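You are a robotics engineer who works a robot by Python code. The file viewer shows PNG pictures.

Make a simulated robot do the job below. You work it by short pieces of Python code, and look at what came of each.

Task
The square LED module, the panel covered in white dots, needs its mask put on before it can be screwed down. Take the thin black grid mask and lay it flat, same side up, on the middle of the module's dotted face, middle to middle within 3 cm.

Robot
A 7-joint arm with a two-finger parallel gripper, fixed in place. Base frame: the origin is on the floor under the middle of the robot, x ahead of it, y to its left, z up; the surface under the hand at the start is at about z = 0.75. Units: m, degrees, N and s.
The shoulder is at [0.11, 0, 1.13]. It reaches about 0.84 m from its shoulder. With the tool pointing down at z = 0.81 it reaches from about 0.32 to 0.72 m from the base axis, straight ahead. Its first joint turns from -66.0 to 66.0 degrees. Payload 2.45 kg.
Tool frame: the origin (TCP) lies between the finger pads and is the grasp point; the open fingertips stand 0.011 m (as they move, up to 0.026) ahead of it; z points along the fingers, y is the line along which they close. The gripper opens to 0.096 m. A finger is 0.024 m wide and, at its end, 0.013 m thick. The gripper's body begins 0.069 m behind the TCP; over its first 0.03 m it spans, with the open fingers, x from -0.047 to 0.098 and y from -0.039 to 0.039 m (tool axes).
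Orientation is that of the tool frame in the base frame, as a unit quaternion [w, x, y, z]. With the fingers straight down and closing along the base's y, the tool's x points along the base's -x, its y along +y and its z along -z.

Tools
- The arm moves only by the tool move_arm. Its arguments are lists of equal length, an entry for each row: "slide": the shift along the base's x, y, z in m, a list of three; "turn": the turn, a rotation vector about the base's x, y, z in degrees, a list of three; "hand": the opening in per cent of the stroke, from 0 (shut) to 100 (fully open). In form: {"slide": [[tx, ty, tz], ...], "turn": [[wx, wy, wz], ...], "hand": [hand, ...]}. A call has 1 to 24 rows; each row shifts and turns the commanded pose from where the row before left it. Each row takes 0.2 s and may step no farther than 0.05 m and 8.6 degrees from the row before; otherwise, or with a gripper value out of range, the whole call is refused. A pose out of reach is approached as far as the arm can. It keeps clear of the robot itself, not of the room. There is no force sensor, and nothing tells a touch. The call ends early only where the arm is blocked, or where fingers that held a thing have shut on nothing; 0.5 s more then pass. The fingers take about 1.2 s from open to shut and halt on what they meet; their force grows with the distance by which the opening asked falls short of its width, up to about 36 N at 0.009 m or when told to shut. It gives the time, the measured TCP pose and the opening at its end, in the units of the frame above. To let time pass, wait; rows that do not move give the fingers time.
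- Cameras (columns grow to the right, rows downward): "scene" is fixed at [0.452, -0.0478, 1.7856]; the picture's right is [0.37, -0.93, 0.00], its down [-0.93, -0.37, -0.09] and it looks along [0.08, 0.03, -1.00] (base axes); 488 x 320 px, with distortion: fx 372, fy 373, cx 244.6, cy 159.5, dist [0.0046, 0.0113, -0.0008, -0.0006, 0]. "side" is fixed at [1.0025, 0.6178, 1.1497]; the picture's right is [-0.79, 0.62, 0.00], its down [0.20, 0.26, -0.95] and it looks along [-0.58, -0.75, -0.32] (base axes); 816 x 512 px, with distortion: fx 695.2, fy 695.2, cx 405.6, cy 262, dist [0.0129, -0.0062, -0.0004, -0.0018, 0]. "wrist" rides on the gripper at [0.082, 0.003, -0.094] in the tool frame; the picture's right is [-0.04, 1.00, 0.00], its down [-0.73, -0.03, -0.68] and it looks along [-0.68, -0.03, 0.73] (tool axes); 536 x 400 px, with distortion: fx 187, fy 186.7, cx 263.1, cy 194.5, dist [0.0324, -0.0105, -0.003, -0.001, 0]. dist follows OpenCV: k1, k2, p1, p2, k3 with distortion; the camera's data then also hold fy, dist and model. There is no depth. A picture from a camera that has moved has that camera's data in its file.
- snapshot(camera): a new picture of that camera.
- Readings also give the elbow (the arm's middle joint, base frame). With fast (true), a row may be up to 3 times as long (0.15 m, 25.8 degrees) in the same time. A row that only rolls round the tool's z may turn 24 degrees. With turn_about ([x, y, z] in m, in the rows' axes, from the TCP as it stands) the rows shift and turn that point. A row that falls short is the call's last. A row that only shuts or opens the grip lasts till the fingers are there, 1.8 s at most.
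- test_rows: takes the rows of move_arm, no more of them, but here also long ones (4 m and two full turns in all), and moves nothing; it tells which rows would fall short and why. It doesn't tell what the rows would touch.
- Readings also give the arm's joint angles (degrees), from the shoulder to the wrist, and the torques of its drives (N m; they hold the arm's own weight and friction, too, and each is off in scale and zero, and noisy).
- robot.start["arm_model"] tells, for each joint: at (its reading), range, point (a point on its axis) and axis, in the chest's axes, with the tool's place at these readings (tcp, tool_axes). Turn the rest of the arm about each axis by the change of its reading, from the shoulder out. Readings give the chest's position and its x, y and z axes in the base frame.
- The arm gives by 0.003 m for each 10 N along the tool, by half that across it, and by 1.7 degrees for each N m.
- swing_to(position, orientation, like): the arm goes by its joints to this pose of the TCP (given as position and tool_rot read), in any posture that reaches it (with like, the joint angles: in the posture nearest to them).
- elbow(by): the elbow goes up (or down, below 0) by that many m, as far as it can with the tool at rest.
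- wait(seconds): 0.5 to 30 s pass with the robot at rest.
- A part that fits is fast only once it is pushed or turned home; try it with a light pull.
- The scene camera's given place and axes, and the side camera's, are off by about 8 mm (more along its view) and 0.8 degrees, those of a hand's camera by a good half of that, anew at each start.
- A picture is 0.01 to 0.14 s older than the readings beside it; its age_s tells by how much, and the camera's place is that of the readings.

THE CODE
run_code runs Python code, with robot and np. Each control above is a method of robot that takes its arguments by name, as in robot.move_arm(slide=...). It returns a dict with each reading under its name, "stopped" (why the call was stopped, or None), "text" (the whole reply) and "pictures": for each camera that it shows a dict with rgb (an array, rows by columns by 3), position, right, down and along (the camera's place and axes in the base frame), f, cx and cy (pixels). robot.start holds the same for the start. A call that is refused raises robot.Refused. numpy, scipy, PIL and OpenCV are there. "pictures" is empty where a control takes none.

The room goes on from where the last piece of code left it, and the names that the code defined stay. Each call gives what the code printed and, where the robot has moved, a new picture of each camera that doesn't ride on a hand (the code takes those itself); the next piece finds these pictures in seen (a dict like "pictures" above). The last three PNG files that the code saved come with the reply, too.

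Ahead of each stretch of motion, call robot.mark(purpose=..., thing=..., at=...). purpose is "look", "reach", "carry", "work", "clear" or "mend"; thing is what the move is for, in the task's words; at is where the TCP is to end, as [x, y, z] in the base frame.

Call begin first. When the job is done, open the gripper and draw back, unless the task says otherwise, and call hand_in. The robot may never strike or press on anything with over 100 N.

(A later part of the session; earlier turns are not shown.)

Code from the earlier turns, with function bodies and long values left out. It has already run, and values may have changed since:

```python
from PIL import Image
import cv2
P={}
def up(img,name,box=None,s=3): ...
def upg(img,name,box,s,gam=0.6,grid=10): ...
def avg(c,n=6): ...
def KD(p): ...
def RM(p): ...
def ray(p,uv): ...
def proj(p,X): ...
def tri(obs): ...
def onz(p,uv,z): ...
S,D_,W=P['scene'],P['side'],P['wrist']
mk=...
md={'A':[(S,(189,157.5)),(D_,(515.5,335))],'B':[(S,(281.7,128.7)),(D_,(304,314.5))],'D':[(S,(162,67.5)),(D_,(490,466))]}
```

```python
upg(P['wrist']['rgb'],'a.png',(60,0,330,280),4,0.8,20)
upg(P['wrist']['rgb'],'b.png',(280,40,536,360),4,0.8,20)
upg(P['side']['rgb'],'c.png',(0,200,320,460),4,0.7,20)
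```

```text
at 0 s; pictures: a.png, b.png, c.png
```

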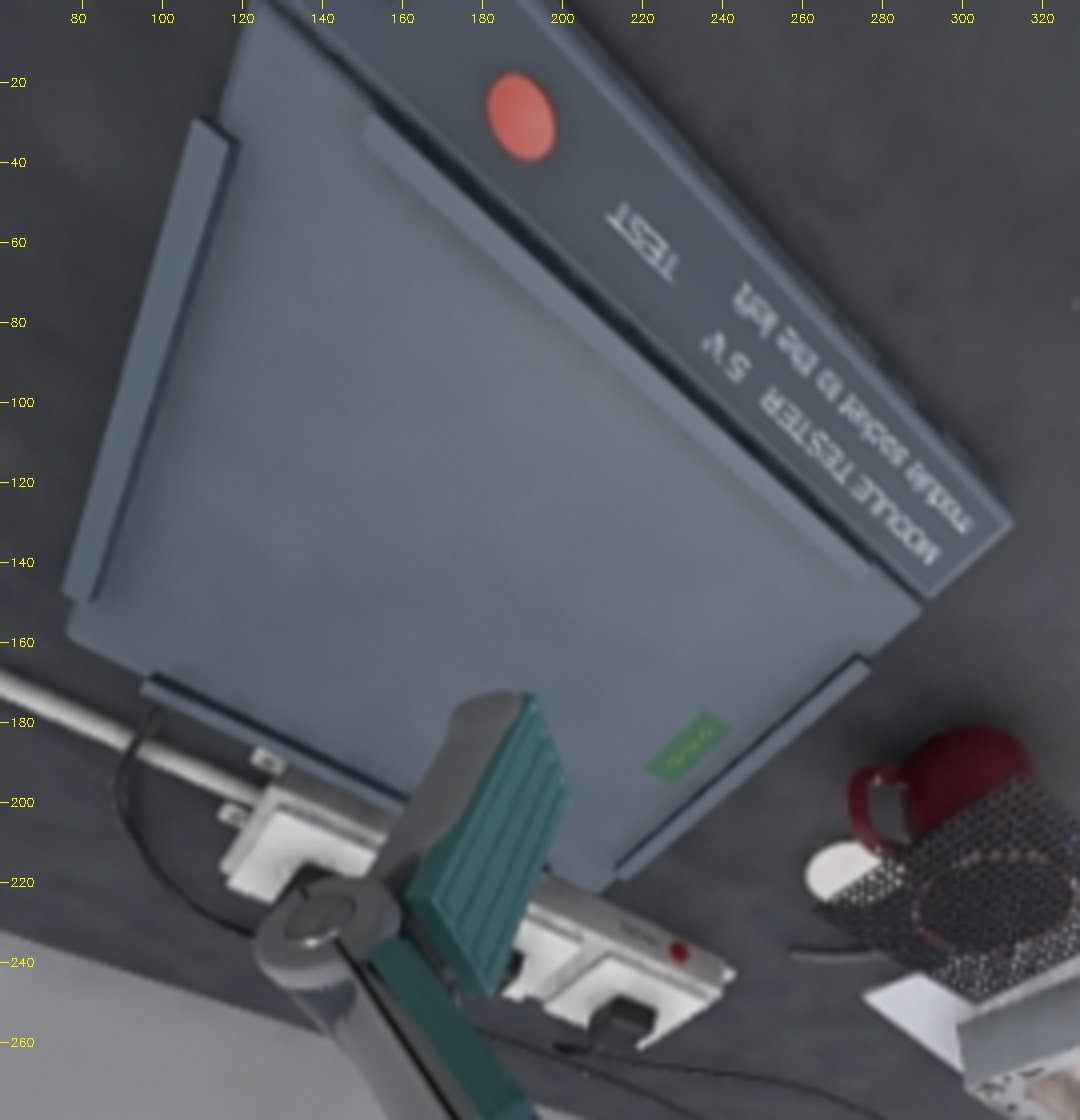

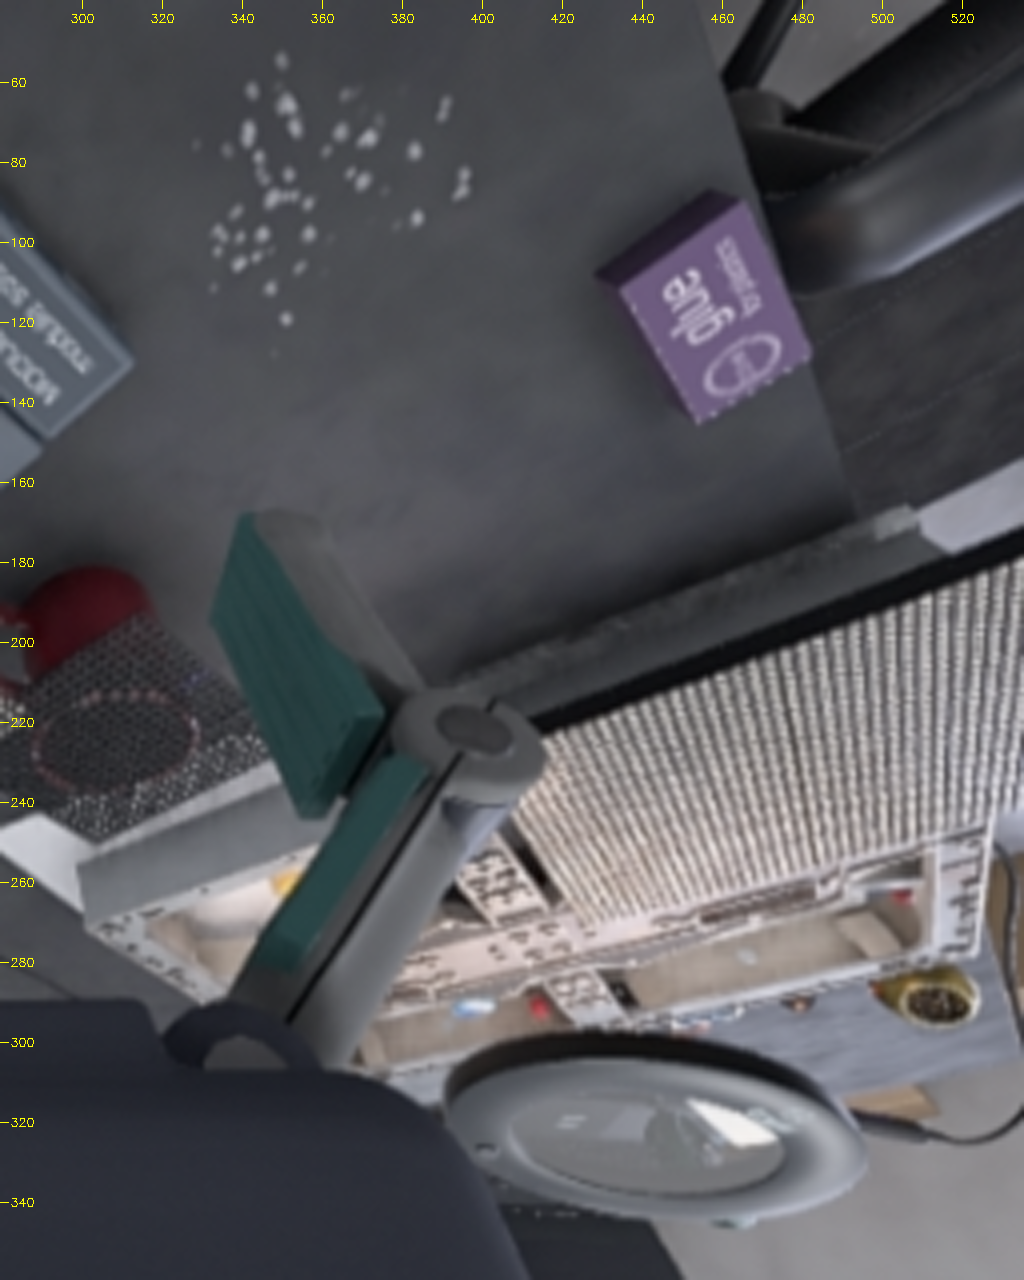

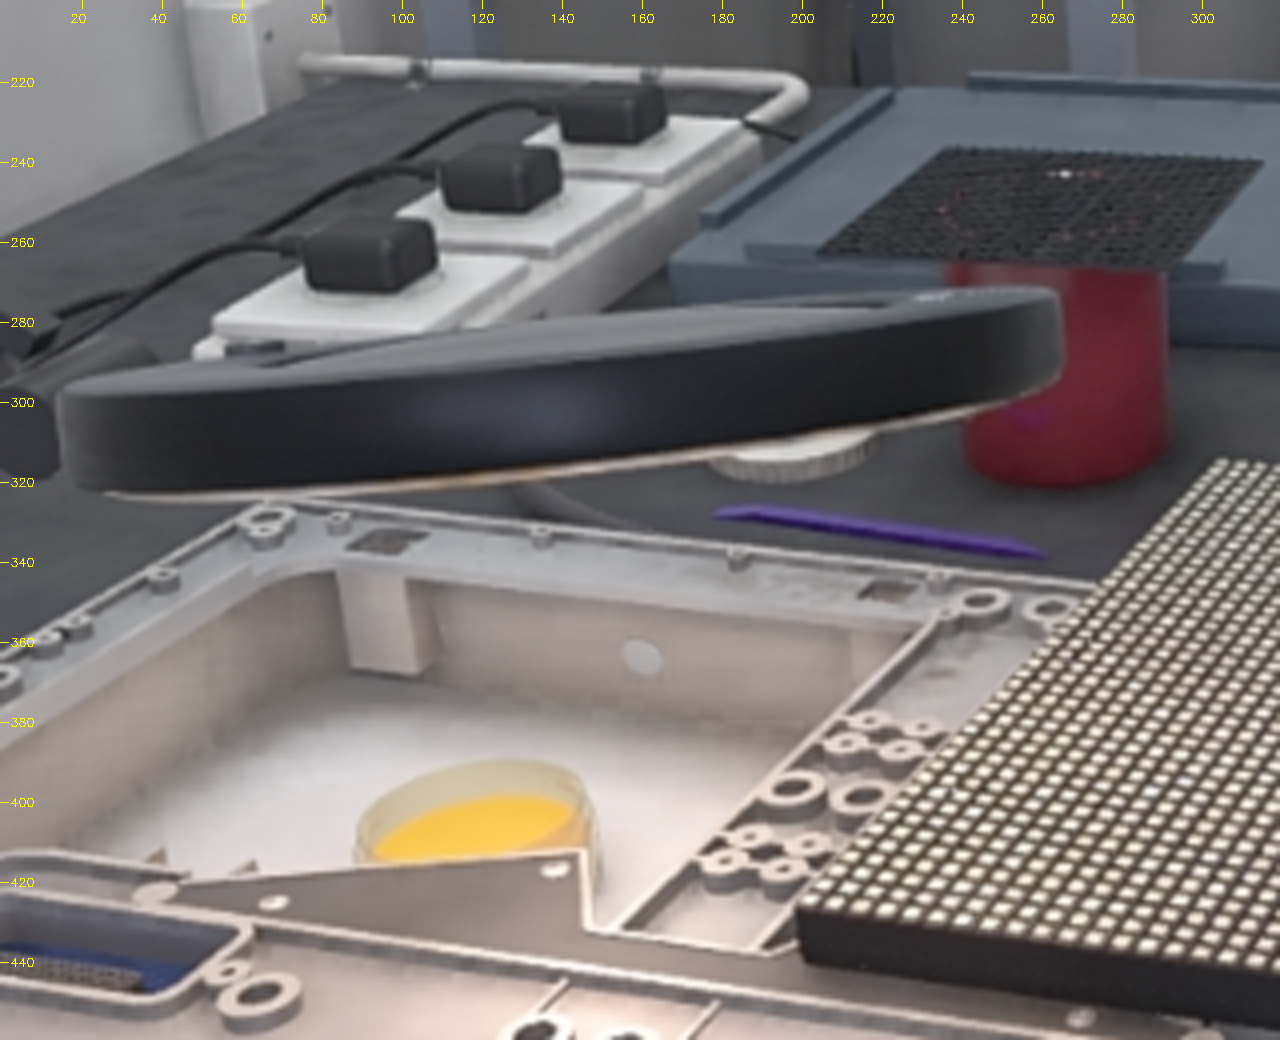

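```python
from scipy.spatial.transform import Rotation as Rot
from scipy.optimize import least_squares
def q2R(q): return Rot.from_quat([q[1],q[2],q[3],q[0]]).as_matrix()
def R2q(R):
    q=Rot.from_matrix(R).as_quat(); return [q[3],q[0],q[1],q[2]]
views={'S':dict(p=S,cam='scene'),'D':dict(p=D_,cam='side'),'W0':dict(p=W,cam='wrist')}
p0=np.array(robot.start['position']);R0=q2R(robot.start['tool_rot'])
obs={
'btn':{'S':(363,300.3),'D':(364.4,235.7),'W0':(189.7,28.8)},
't1':{'S':(321.7,230.7),'D':(356.5,274.8),'W0':(312.7,130.3)},
't2':{'S':(476,277),'W0':(76,158.5)},
't3':{'S':(430.3,182.8),'D':(167,264.5)},
'grn':{'S':(390,212.7),'W0':(231.7,186.3)},
's1':{'S':(296.3,222.3),'D':(383.3,300.8),'W0':(351,119)},
's2':{'S':(278.2,229.5),'D':(417.3,302.8),'W0':(383.7,94)},
'g1':{'S':(254.8,211),'D':(438.3,312),'W0':(434,111.5)},
'g2':{'S':(242.2,217.5),'D':(466.5,312.8),'W0':(464.5,89.3)},
'g3':{'S':(240,181),'W0':(454,145.5)},
'g4':{'S':(227,187.5),'W0':(482.5,128.5)},
'm1':{'S':(339.3,206.5),'D':(315.7,239.8),'W0':(315.5,191.8)},
'm2':{'S':(383,187),'D':(235.5,236.2),'W0':(262,227)},
'm3':{'S':(361.5,141.5),'D':(203,263.3),'W0':(304,251)},
'm4':{'S':(318,161),'D':(292,267.5)},
'A':{'S':(189,158),'D':(515.5,335)},
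'B':{'S':(281.9,128.8),'D':(303.7,314)},
'C':{'D':(198.5,426.5),'W0':(425.5,270.5)},
'Dd':{'S':(161.3,67.3),'D':(489,466)},
'paper':{'S':(389,107.5),'W0':(275,249)},
'r1':{'S':(287,97.8),'D':(245,349.5)},
'r2':{'S':(279.5,100.3),'D':(262,351.5)},
'red':{'S':(425.7,149.7),'W0':(229.2,237.4)},
'sp':{'S':(318.7,148.3),'D':(261.5,338.5)},
}
known=[('D',p0+R0@np.array([0,-0.0478,0.011]),(335.3,141.6),1.0),
       ('W0',p0+R0@np.array([0,-0.0478,0.011]),(197.5,186.5),2.0),
       ('W0',p0+R0@np.array([0,0.0478,0.011]),(335.7,181.7),2.0)]
cams=['scene','side','wrist']
def corr(p,c):
    q=dict(p);R=RM(p); U,_,Vt=np.linalg.svd(R);R=U@Vt
    q['position']=np.array(p['position'])+R@c[:3]; R=R@Rot.from_rotvec(c[3:]).as_matrix()
    q['right'],q['down'],q['along']=R.T; return q
def BA():
    names=list(obs)
    X0=np.array([tri([(views[v]['p'],uv) for v,uv in obs[n].items()])[0] for n in names])
    def f(x):
        C={c:x[6*i:6*i+6] for i,c in enumerate(cams)};X=dict(zip(names,x[18:].reshape(-1,3)))
        V={k:corr(v['p'],C[v['cam']]) for k,v in views.items()}
        r=[]
        for c in cams:
            s=0.55 if c=='wrist' else 1
            r+=list(C[c][:3]/(np.array([.005,.005,.009])*s))+list(C[c][3:]/(np.radians(0.55)*s))
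        for n in names:
            for v,uv in obs[n].items(): r+=list((proj(V[v],X[n])[0]-uv)/0.6)
        for v,Xk,uv,s in known: r+=list((proj(V[v],Xk)[0]-uv)/s)
        for grp in (['m1','m2','m3','m4'],['A','B','C','Dd'],['g1','g2','g3','g4'],['s1','s2']):
            z=np.array([X[n][2] for n in grp]); r+=list((z-z.mean())/0.001)
        return np.array(r)
    s=least_squares(f,np.r_[np.zeros(18),X0.ravel()],loss='soft_l1',f_scale=2,x_scale=0.01)
    C={c:s.x[6*i:6*i+6] for i,c in enumerate(cams)};X=dict(zip(names,s.x[18:].reshape(-1,3)))
    V={k:corr(v['p'],C[v['cam']]) for k,v in views.items()}
    for c in cams: print(c,C[c][:3],np.degrees(C[c][3:]))
    for n in names: print(n,X[n],{v:np.round(proj(V[v],X[n])[0]-uv,1).tolist() for v,uv in obs[n].items()})
    for v,Xk,uv,s_ in known: print(v,proj(V[v],Xk)[0]-uv)
    return C,X,V
C,X,V=BA()
for g in (['m1','m2','m3','m4'],['A','B','C','Dd']):
    print('center',np.mean([X[n] for n in g],0))
    for i in range(4):
        d=X[g[(i+1)%4]]-X[g[i]];print(np.linalg.norm(d),np.degrees(np.arctan2(d[1],d[0])))
print(proj(V['D'],[[0.1093,0.0005,1.1297],[0.1093,0.0005,1.0]]))
```

```text
scene [-0.0061  0.0014  0.0064] [-0.1029 -0.6491  0.2708]
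side [-0.0015 -0.0017  0.001 ] [ 0.1615 -0.1538  0.0203]
wrist [-0.0033 -0.0013 -0.0011] [0.1713 0.0597 0.1148]
btn [ 0.2952 -0.4217  0.7777] {'S': [0.1, -0.2], 'D': [0.1, -0.0], 'W0': [-0.0, -0.0]}
t1 [ 0.4225 -0.2612  0.7734] {'S': [0.2, 0.2], 'D': [-0.4, 0.0], 'W0': [0.4, -0.2]}
t2 [ 0.4582 -0.6732  0.7781] {'S': [0.0, 0.0], 'W0': [0.0, 0.0]}
t3 [ 0.6465 -0.4848  0.7778] {'S': [-0.0, 0.0], 'D': [-0.0, -0.0]}
grn [ 0.5331 -0.4115  0.7765] {'S': [-0.3, -0.0], 'W0': [-0.2, 0.1]}
s1 [ 0.4178 -0.1938  0.7487] {'S': [0.1, 0.1], 'D': [0.1, 0.0], 'W0': [-0.0, 0.2]}
s2 [ 0.3818 -0.1547  0.7489] {'S': [0.1, 0.0], 'D': [0.1, 0.0], 'W0': [-0.0, 0.1]}
g1 [ 0.4061 -0.0769  0.7658] {'S': [0.3, 0.0], 'D': [0.1, 0.0], 'W0': [0.1, 0.1]}
g2 [ 0.3767 -0.0508  0.7656] {'S': [-0.1, 0.2], 'D': [-0.4, 0.0], 'W0': [0.2, -0.0]}
g3 [ 0.4666 -0.0093  0.7659] {'S': [-0.0, -0.1], 'W0': [-0.0, -0.1]}
g4 [0.4374 0.0174 0.766 ] {'S': [-0.1, -0.1], 'W0': [-0.1, -0.1]}
m1 [ 0.4936 -0.2618  0.8451] {'S': [-1.6, 0.4], 'D': [-0.2, 0.1], 'W0': [-0.4, 0.3]}
m2 [ 0.5813 -0.3509  0.8453] {'S': [0.6, 0.0], 'D': [0.3, 0.4], 'W0': [0.1, 0.2]}
m3 [ 0.6704 -0.2609  0.8452] {'S': [0.2, -0.6], 'D': [0.2, -0.1], 'W0': [-0.1, -0.5]}
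m4 [ 0.5823 -0.1752  0.8443] {'S': [-0.6, 0.1], 'D': [-0.3, -0.4]}
A [0.4728 0.1327 0.8252] {'S': [0.1, -0.1], 'D': [0.1, -0.1]}
B [ 0.6295 -0.0632  0.8257] {'S': [-0.1, 0.2], 'D': [-0.1, 0.1]}
C [0.8236 0.0951 0.8251] {'D': [0.0, -0.0], 'W0': [0.0, 0.2]}
Dd [0.6676 0.29   0.8255] {'S': [0.2, 0.0], 'D': [0.0, 0.0]}
paper [ 0.8061 -0.3205  0.7578] {'S': [0.2, 0.0], 'W0': [0.2, -0.1]}
r1 [ 0.7143 -0.0463  0.8112] {'S': [-0.2, 0.1], 'D': [-0.1, -0.0]}
r2 [ 0.7015 -0.0305  0.8109] {'S': [0.0, -0.0], 'D': [0.0, 0.0]}
red [ 0.7298 -0.4501  0.764 ] {'S': [-0.0, -0.0], 'W0': [-0.0, 0.0]}
sp [ 0.6311 -0.1798  0.7514] {'S': [0.3, -0.2], 'D': [0.2, 0.0]}
D [ 0.4839 -0.5374]
W0 [ 0.7156 -0.6842]
W0 [-1.899  -0.0677]
center [ 0.5819 -0.2622  0.845 ]
0.12499116987117764 -45.46974645167775
0.12663012505655336 45.273253210602675
0.12290796390419775 135.80922837117743
0.12387985008081444 -135.68963509639178
center [0.6484 0.1136 0.8254]
0.2508574403765563 -51.34353238262776
0.2504318434173383 39.20709539253073
0.24968338979204552 128.67232597950294
0.25035382477511625 -141.06138243655423
[[637.0556  41.113 ]
 [627.6587 133.4275]]
at 0 s; pictures: none, as the robot has not moved
```

```python
Sv,Dv,Wv=V['S'],V['D'],V['W0']
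rim=[onz(Sv,uv,0.844) for uv in [(349,157.8),(366.3,174),(351,190),(334.3,175)]]+[onz(Wv,uv,0.844) for uv in [(287.3,227),(329.5,223),(311,212),(304,238.5)]]
rim=np.array(rim); s=least_squares(lambda c:np.linalg.norm(rim[:,:2]-c[:2],axis=1)-c[2],[.58,-.26,.04]);print('mug',s.x,s.fun)
print('handle',tri([(Sv,(366,195)),(Wv,(273,203))]))
print('lamp',tri([(Sv,(269,19)),(Dv,(145,295)),(Wv,(441,324))]))
L=tri([(Sv,(269,19)),(Dv,(145,295)),(Wv,(441,324))])[0]
print([onz(Sv,uv,L[2]+.01) for uv in [(229,19),(241,47),(269,59)]])
def onplane(p,uv,P0,n):
    o,d=ray(p,uv);return o+d*((P0-o)@n)/(d@n)
for uv in [(139.5,228),(398.5,222),(415,228),(123,238),(369,217)]:
    print('wrist',R0.T@(onplane(Wv,uv,p0+R0@[0.014,0,0],R0[:,0])-p0))
for uv in [(324,113),(367,120),(365.5,150.5)]:
    print('side',R0.T@(onplane(Dv,uv,p0+R0@[-0.014,0,0],R0[:,0])-p0))

def toolR(yaw,tilt):
    y,t=np.radians([yaw,tilt]); z=np.array([np.cos(y)*np.cos(t),np.sin(y)*np.cos(t),-np.sin(t)])
    x=np.array([np.sin(y),-np.cos(y),0]); return np.array([x,np.cross(z,x),z]).T
def rows_from(pa,Ra,poses):
    sl=[];tu=[];h=[]
    for p,R,g in poses:
        sl.append((p-pa).tolist());tu.append(Rot.from_matrix(R@Ra.T).as_rotvec(degrees=True).tolist());h.append(float(g));pa,Ra=p,R
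    print('rows',len(sl),'max',np.linalg.norm(sl,axis=1).max(),np.linalg.norm(tu,axis=1).max())
    return dict(slide=sl,turn=tu,hand=h)
def slerp(Ra,Rb,t): return Rot.from_rotvec(t*Rot.from_matrix(Rb@Ra.T).as_rotvec()).as_matrix()@Ra
def bez(Ps,t):
    Ps=[np.array(p,float) for p in Ps]
    while len(Ps)>1: Ps=[a*(1-t)+b*t for a,b in zip(Ps,Ps[1:])]
    return Ps[0]
ss=lambda t:(lambda t:3*t*t-2*t**3)(min(max(t,0),1))
mc=(X['m1']+X['m3'])/2; Rg=toolR(-45,0); u=Rg[:,2]
edge=mc-0.0625*u; pg=edge-0.010*u; pre=pg-0.045*u
print(mc,edge,pg,pre)
N=19
poses=[(bez([p0,p0+[0.02,0.08,0],pre-0.05*u+[0,0,0.015],pre],ss(i/N)),slerp(R0,Rg,ss(i/N)),100-60*ss(i/N)) for i in range(1,N+1)]
rw=rows_from(p0,R0,poses); print(robot.test_rows(**rw)['text'])
mod=np.mean([X[n] for n in ['A','B','C','Dd']],0)
for yaw in (-51,39):
    v=toolR(yaw,0)[:,2]
    t=rows_from(p0,R0,[(pre,Rg,40),(pg,Rg,40),(pg+[0,0,.05],Rg,40),(mod-0.07*v+[0,0,.09],toolR(yaw,15),40),(mod-0.07*v+[0,0,.045],toolR(yaw,20),40),(mod-0.07*v+[0,0,.04],toolR(yaw,45),40),(mod-0.14*v+[0,0,.12],toolR(yaw,50),40)])
    print(yaw,robot.test_rows(**t))
```

```text
mug [ 0.5831 -0.2624  0.0404] [-0.0011 -0.0002  0.0008 -0.0005 -0.0009  0.0003  0.0001  0.0016]
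handle (array([ 0.5508, -0.3278,  0.81  ]), [array([0.2, 0. ]), array([ 0.2, -0.1])])
lamp (array([0.8405, 0.0614, 0.9432]), [array([-0.4, -1.7]), array([ 3.9, -3.6]), array([-2.3, -1.8])])
[array([0.7995, 0.1436, 0.9532]), array([0.7479, 0.0938, 0.9532]), array([0.7448, 0.024 , 0.9532])]
wrist [ 0.014  -0.0597 -0.0363]
wrist [ 0.014   0.0606 -0.0367]
wrist [ 0.014   0.0658 -0.0403]
wrist [ 0.014  -0.0644 -0.0418]
wrist [ 0.014   0.0489 -0.0333]
side [-0.014  -0.0592 -0.0355]
side [-0.014   0.0664 -0.0366]
side [-0.014   0.0606  0.0109]
[ 0.582  -0.2613  0.8452] [ 0.5378 -0.2171  0.8452] [ 0.5307 -0.2101  0.8452] [ 0.4989 -0.1782  0.8452]
rows 19 max 0.0253797929904724 7.766142708734205
every row is in reach
rows 7 max 0.38570549097320755 98.46205700408102
-51 {'stopped': None, 'text': 'every row is in reach', 'every row is in reach': '', 'pictures': {}}
rows 7 max 0.28740175110607313 98.46205700408102
39 {'stopped': None, 'text': 'every row is in reach', 'every row is in reach': '', 'pictures': {}}
at 0 s; pictures: scene, side
```

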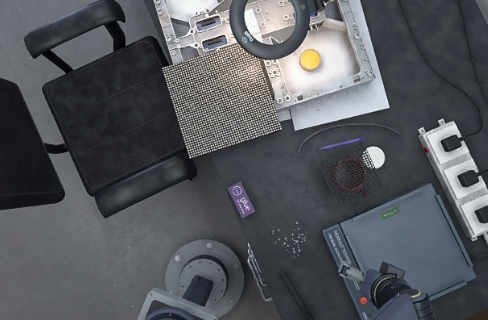

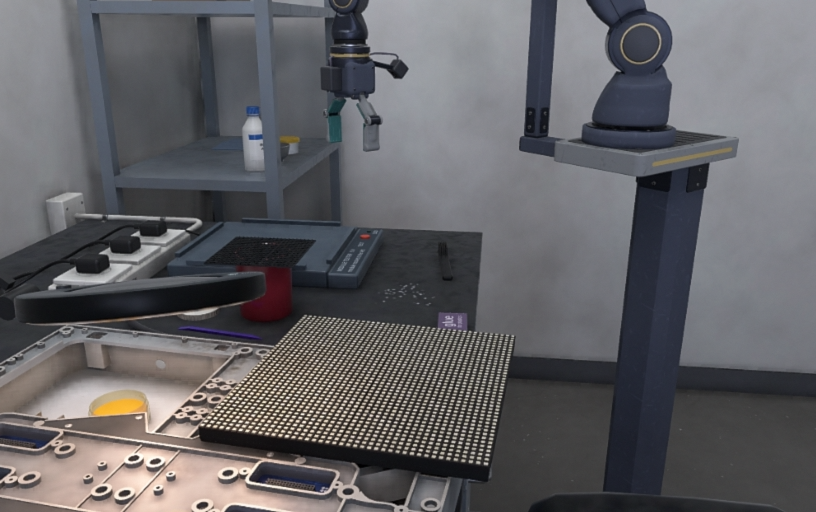

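```python
robot.mark(purpose='reach',thing='thin black grid mask',at=pg.tolist())
r=robot.move_arm(**rw); print(r['text'])
cur=(poses[-1][0],poses[-1][1])
def look(n=4):
    return [corr(avg(c,n),C[c]) for c in cams]
Wraw1=avg('wrist');Draw1=avg('side');Sraw1=avg('scene')
upg(Wraw1['rgb'],'a.png',(0,0,536,400),2.5,0.7,20)
upg(Draw1['rgb'],'b.png',(190,150,560,340),4,0.7,20)
upg(Sraw1['rgb'],'c.png',(200,120,400,270),7,0.7,10)
r1=r
```

```text
clock: 4.0
position: [0.4986, -0.1773, 0.8444]
tool_rot: [-0.267, 0.271, -0.653, 0.655]
width: 0.0389
joint angles: [-48.0, 105.2, -38.7, 117.2, 72.4, -53.9, -43.1]
joint torques: [0.29, -6.78, -4.94, 3.1, 0.81, -1.0, 0.03]
elbow: [0.3255, 0.2157, 1.0251]
joints allow a turn about the tool's z of: [260.0, -130.0]
chest position: [0.1093, 0.0005, 1.1297]
chest axes: [[1.0, 0.0, 0.0], [0.0, 1.0, 0.0], [0.0, 0.0, 1.0]]
at 4 s; pictures: scene, side, a.png, b.png, c.png
```

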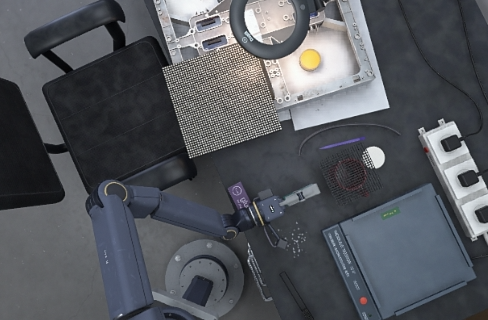

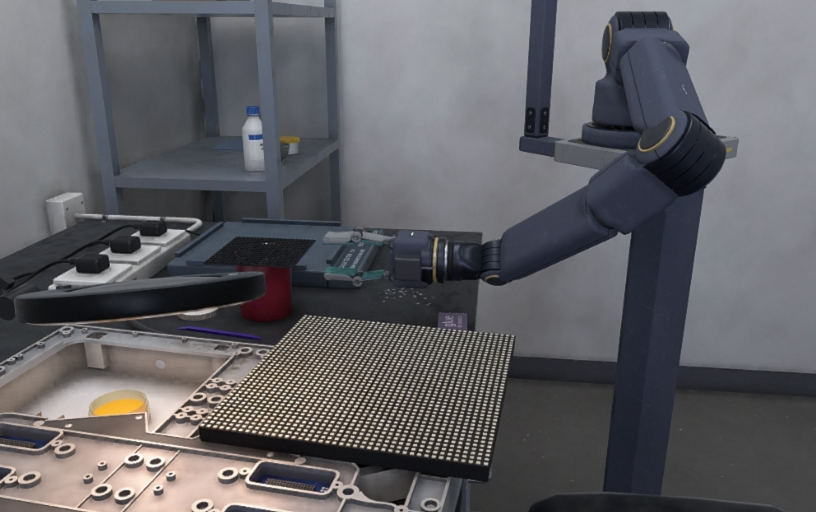

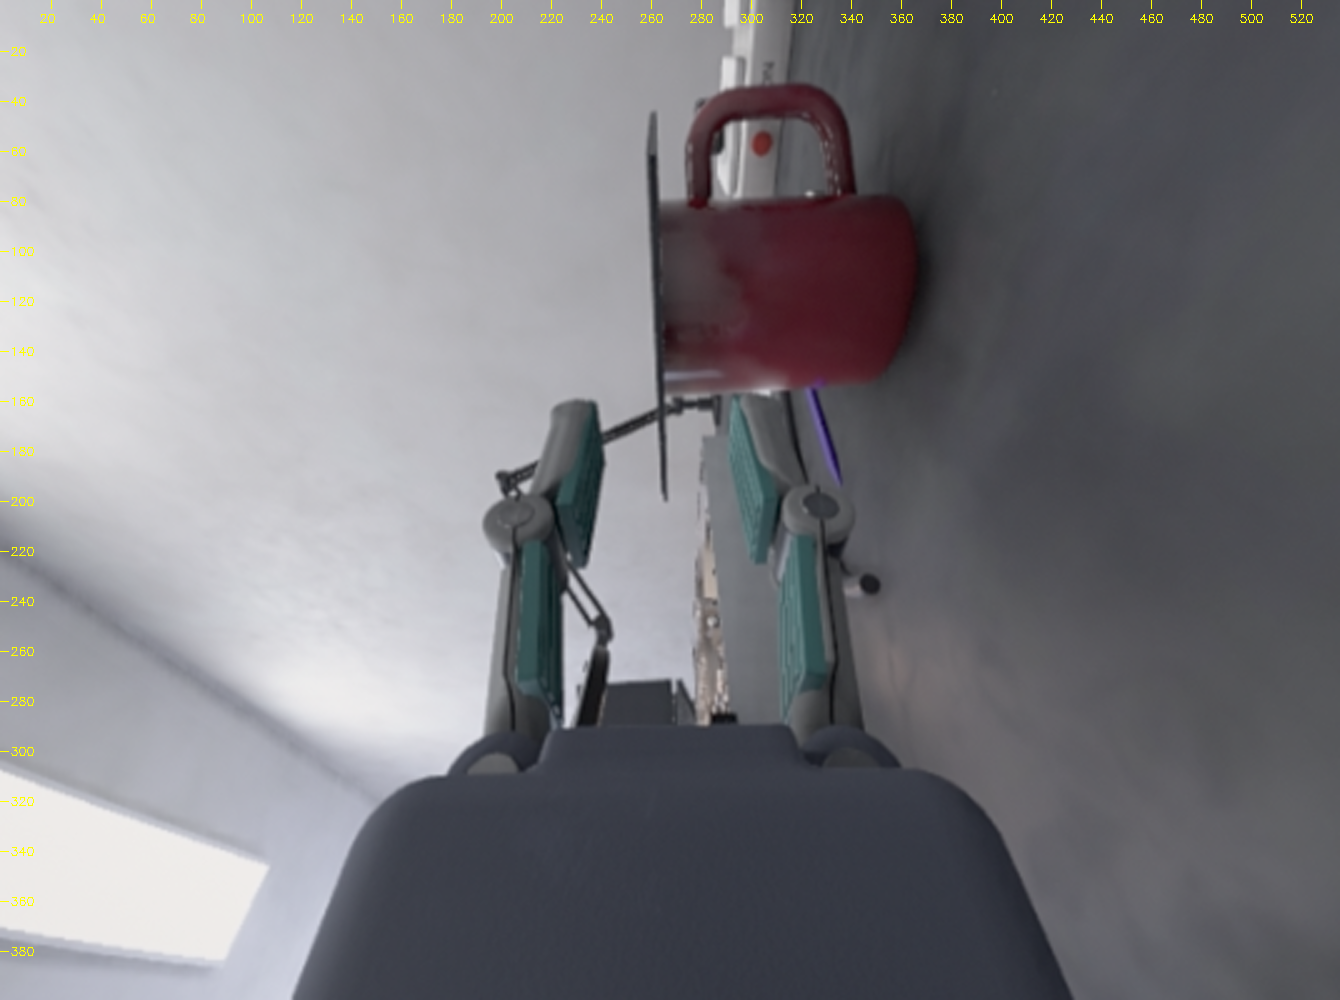

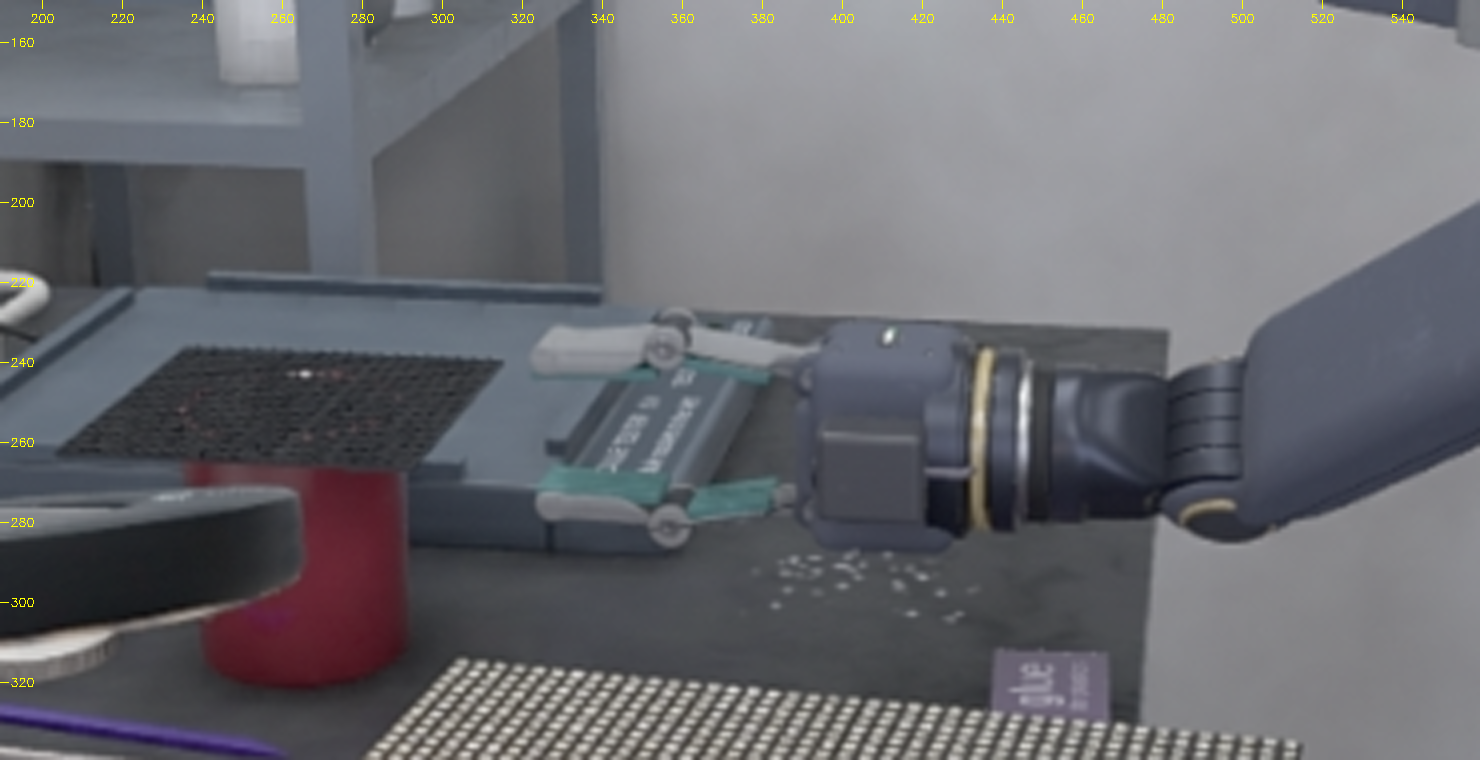

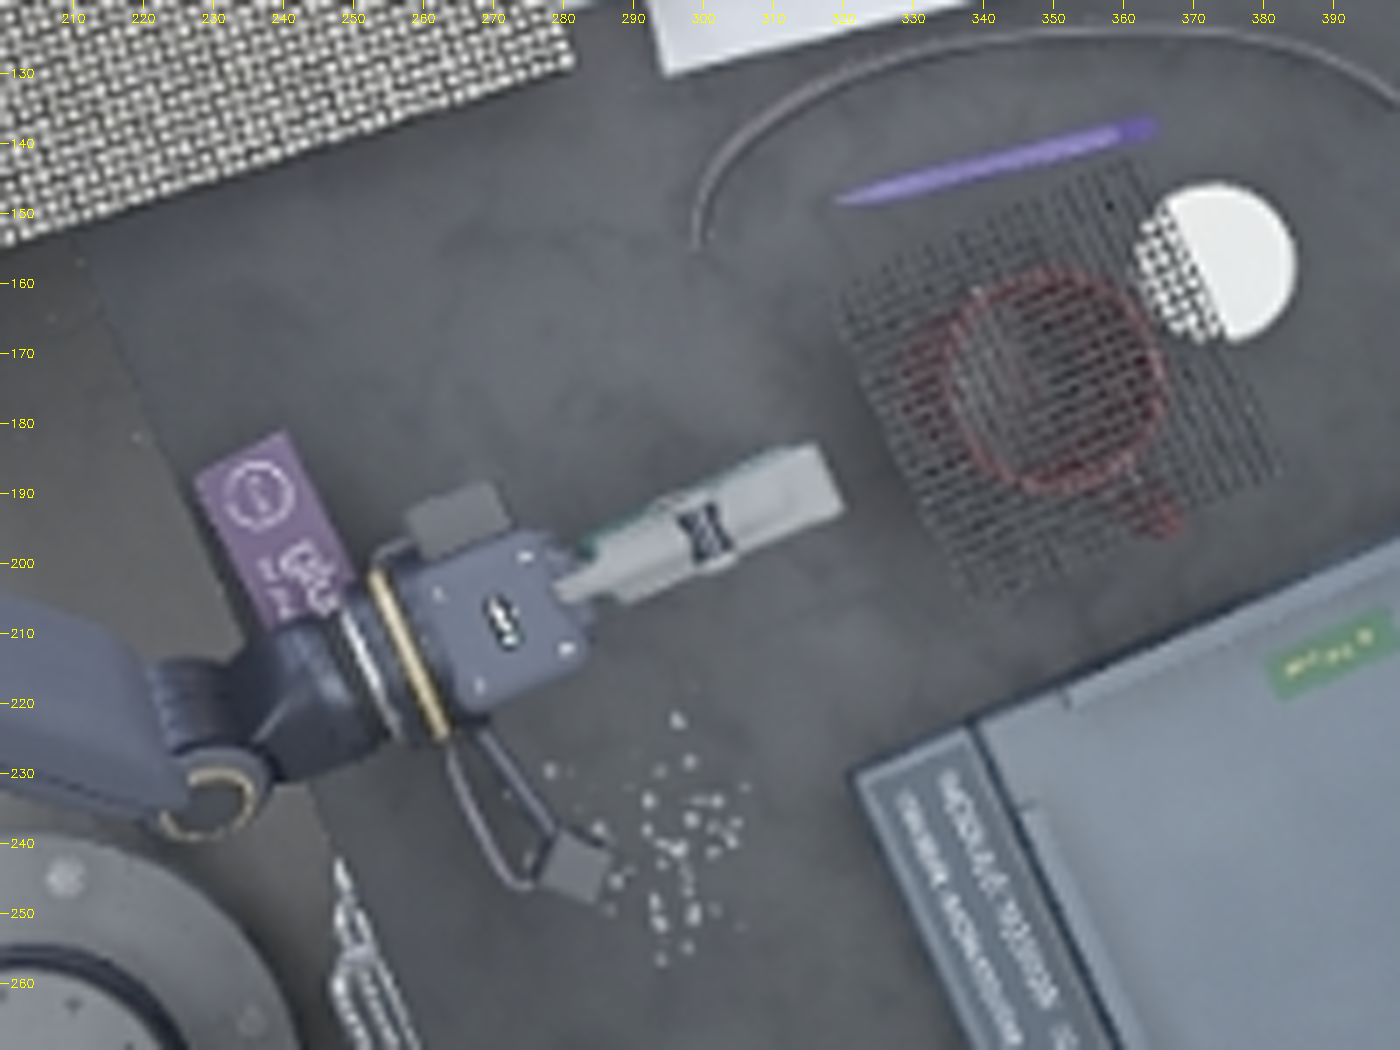

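```python
p1=np.array(r1['position']);R1=q2R(r1['tool_rot'])
print(R1, Rot.from_matrix(R1@Rg.T).as_rotvec(degrees=True))
views['W1']=dict(p=Wraw1,cam='wrist')
obs['m1']['W1']=(260,61.5);obs['m2']['W1']=(260.5,44.3);obs['m4']['W1']=(265.3,199.5);obs['red']['W1']=(304.3,56.7);obs['sp']['W1']=(336,193)
known+= [('W1',p1+R1@np.array([0,0,0.025]),(266,170.5),1.5),('D',p1+R1@np.array([-0.012,0,0.025]),(323,258.3),1.0),('S',p1+R1@np.array([0,-0.025,0.025]),(318,187.7),1.0)]
C,X,V=BA()
for n in ['m1','m2','m3','m4']: print(n,R1.T@(X[n]-p1))
W1=V['W1'];Sv,Dv=V['S'],V['D']
print('cam',R1.T@(W1['position']-p1))
o,d1=ray(W1,(265,80));o,d2=ray(W1,(267,157.5));a=np.arccos(d1@d2)/2;b=(d1+d2)/np.linalg.norm(d1+d2)
print('mug',R1.T@(o+b*0.041/np.sin(a)-p1))
for uv in [(238,160),(292,158)]: print(R1.T@(onplane(W1,uv,p1+R1@[0.012,0,0],R1[:,0])-p1))
for uv in [(241,184),(291.5,181)]: print(R1.T@(onplane(W1,uv,p1+R1@[-0.012,0,0],R1[:,0])-p1))
upg(Wraw1['rgb'],'a.png',(185,30,380,240),6,0.7,10)
```

```text
[[-0.7106 -0.0042  0.7036]
 [-0.7036 -0.0048 -0.7106]
 [ 0.0063 -1.      0.0005]] [-0.2737  0.2374 -0.2838]
scene [-0.0061  0.0016  0.0088] [-0.1934 -0.688   0.2082]
side [ 0.0001 -0.0033  0.0047] [ 0.1804 -0.1731 -0.1099]
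wrist [-0.0026 -0.0013 -0.0019] [0.2068 0.1445 0.1105]
btn [ 0.2946 -0.4202  0.7797] {'S': [0.0, -0.2], 'D': [0.1, -0.0], 'W0': [-0.1, -0.0]}
t1 [ 0.4211 -0.2603  0.7753] {'S': [0.2, 0.2], 'D': [-0.4, 0.0], 'W0': [0.3, -0.2]}
t2 [ 0.4573 -0.6709  0.7791] {'S': [-0.0, -0.1], 'W0': [-0.0, -0.0]}
t3 [ 0.6446 -0.4828  0.779 ] {'S': [-0.0, 0.0], 'D': [-0.0, -0.0]}
grn [ 0.5315 -0.4099  0.778 ] {'S': [-0.3, -0.0], 'W0': [-0.2, 0.1]}
s1 [ 0.4163 -0.1932  0.7508] {'S': [0.1, 0.1], 'D': [0.1, 0.0], 'W0': [-0.0, 0.2]}
s2 [ 0.3805 -0.1543  0.751 ] {'S': [0.1, 0.0], 'D': [0.1, 0.1], 'W0': [-0.0, 0.1]}
g1 [ 0.4046 -0.0769  0.7679] {'S': [0.3, 0.0], 'D': [0.1, 0.0], 'W0': [0.1, 0.1]}
g2 [ 0.3753 -0.0508  0.7678] {'S': [-0.1, 0.2], 'D': [-0.4, 0.1], 'W0': [0.2, -0.0]}
g3 [ 0.4648 -0.0094  0.7681] {'S': [-0.0, -0.1], 'W0': [-0.0, -0.1]}
g4 [0.4357 0.0171 0.7682] {'S': [-0.1, -0.1], 'W0': [-0.1, -0.1]}
m1 [ 0.4918 -0.2613  0.8466] {'S': [-1.4, 0.7], 'D': [-0.1, -0.1], 'W0': [-0.7, 0.2], 'W1': [0.0, 0.1]}
m2 [ 0.5799 -0.3489  0.8469] {'S': [0.5, -0.2], 'D': [0.2, 0.3], 'W0': [0.5, 0.5], 'W1': [0.1, -0.2]}
m3 [ 0.6683 -0.2597  0.8466] {'S': [0.2, -0.7], 'D': [0.2, -0.2], 'W0': [-0.1, -0.4]}
m4 [ 0.5807 -0.1737  0.8463] {'S': [-0.8, -0.2], 'D': [-0.2, -0.6], 'W1': [0.3, -0.1]}
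A [0.4708 0.1318 0.827 ] {'S': [0.1, -0.1], 'D': [0.0, -0.0]}
B [ 0.6273 -0.063   0.8273] {'S': [-0.0, 0.1], 'D': [-0.0, 0.1]}
C [0.8206 0.0953 0.8267] {'D': [0.0, -0.0], 'W0': [0.0, 0.2]}
Dd [0.6646 0.2888 0.8271] {'S': [0.2, -0.0], 'D': [0.0, 0.0]}
paper [ 0.8031 -0.3189  0.7594] {'S': [0.2, 0.0], 'W0': [0.2, -0.1]}
r1 [ 0.7117 -0.0461  0.8126] {'S': [-0.1, 0.1], 'D': [-0.1, -0.0]}
r2 [ 0.699  -0.0304  0.8123] {'S': [0.1, -0.0], 'D': [0.0, 0.0]}
red [ 0.7274 -0.4479  0.7656] {'S': [-0.0, -0.0], 'W0': [0.0, 0.0], 'W1': [0.0, -0.0]}
sp [ 0.6281 -0.1804  0.7518] {'S': [0.6, 0.2], 'D': [0.2, 0.4], 'W1': [-0.3, 0.1]}
D [-0.1602  0.0971]
W0 [-0.2771 -0.501 ]
W0 [-3.7184  0.1729]
W1 [ 0.5172 -0.4076]
D [-0.1354 -0.5042]
S [-0.1622  0.2792]
m1 [ 0.0639 -0.0018  0.0549]
m2 [ 0.0629 -0.002   0.1792]
m3 [-0.0626 -0.0025  0.178 ]
m4 [-0.0609 -0.0023  0.0552]
cam [ 0.0842  0.0004 -0.094 ]
mug [-0.0028  0.0012  0.1261]
[ 0.012  -0.0202  0.0217]
[0.012  0.0184 0.0216]
[-0.012  -0.0211  0.0238]
[-0.012   0.02    0.0254]
at 4 s; pictures: a.png
```

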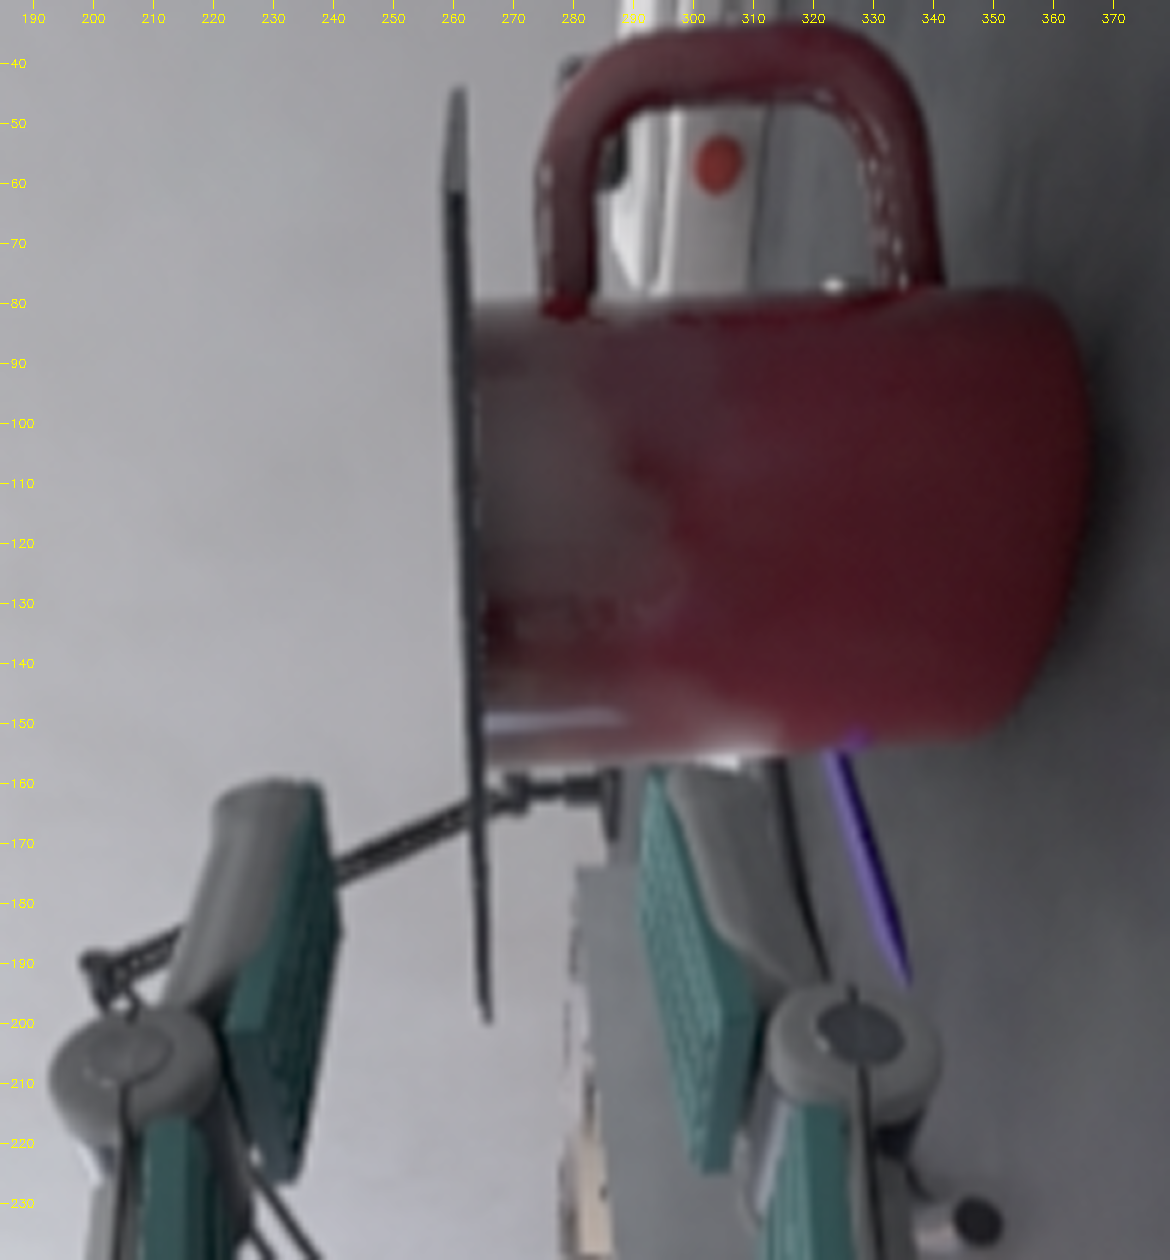

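```python
pg=cur[0]+0.0455*u+np.array([0,0,0.002])
robot.mark(purpose='reach',thing='thin black grid mask',at=pg.tolist())
N=6
poses=[(cur[0]+(pg-cur[0])*ss(i/N),Rg,40-22*i/N) for i in range(1,N+1)]+[(pg,Rg,0)]
r=robot.move_arm(**rows_from(*cur,poses));print(r['text']);cur=(pg,Rg);r2=r
S2,D2,W2=look()
upg(W2['rgb'],'a.png',(150,0,420,300),4,0.7,20)
upg(D2['rgb'],'b.png',(190,200,420,340),6,0.7,20)
upg(S2['rgb'],'c.png',(270,120,400,240),8,0.7,10)
```

```text
rows 7 max 0.010964280607752726 1.0097345814531588e-14
clock: 6.4
position: [0.5309, -0.209, 0.847]
tool_rot: [0.269, -0.27, 0.654, -0.653]
width: 0.0032
joint angles: [-40.3, 105.2, -43.2, 112.0, 66.4, -53.8, -43.3]
joint torques: [0.41, -7.07, -4.69, 2.39, 0.65, -0.66, -0.04]
elbow: [0.356, 0.1841, 1.0248]
joints allow a turn about the tool's z of: [310.0, -140.0]
chest position: [0.1093, 0.0005, 1.1297]
chest axes: [[1.0, 0.0, 0.0], [0.0, 1.0, 0.0], [0.0, 0.0, 1.0]]
at 6 s; pictures: scene, side, a.png, b.png, c.png
```

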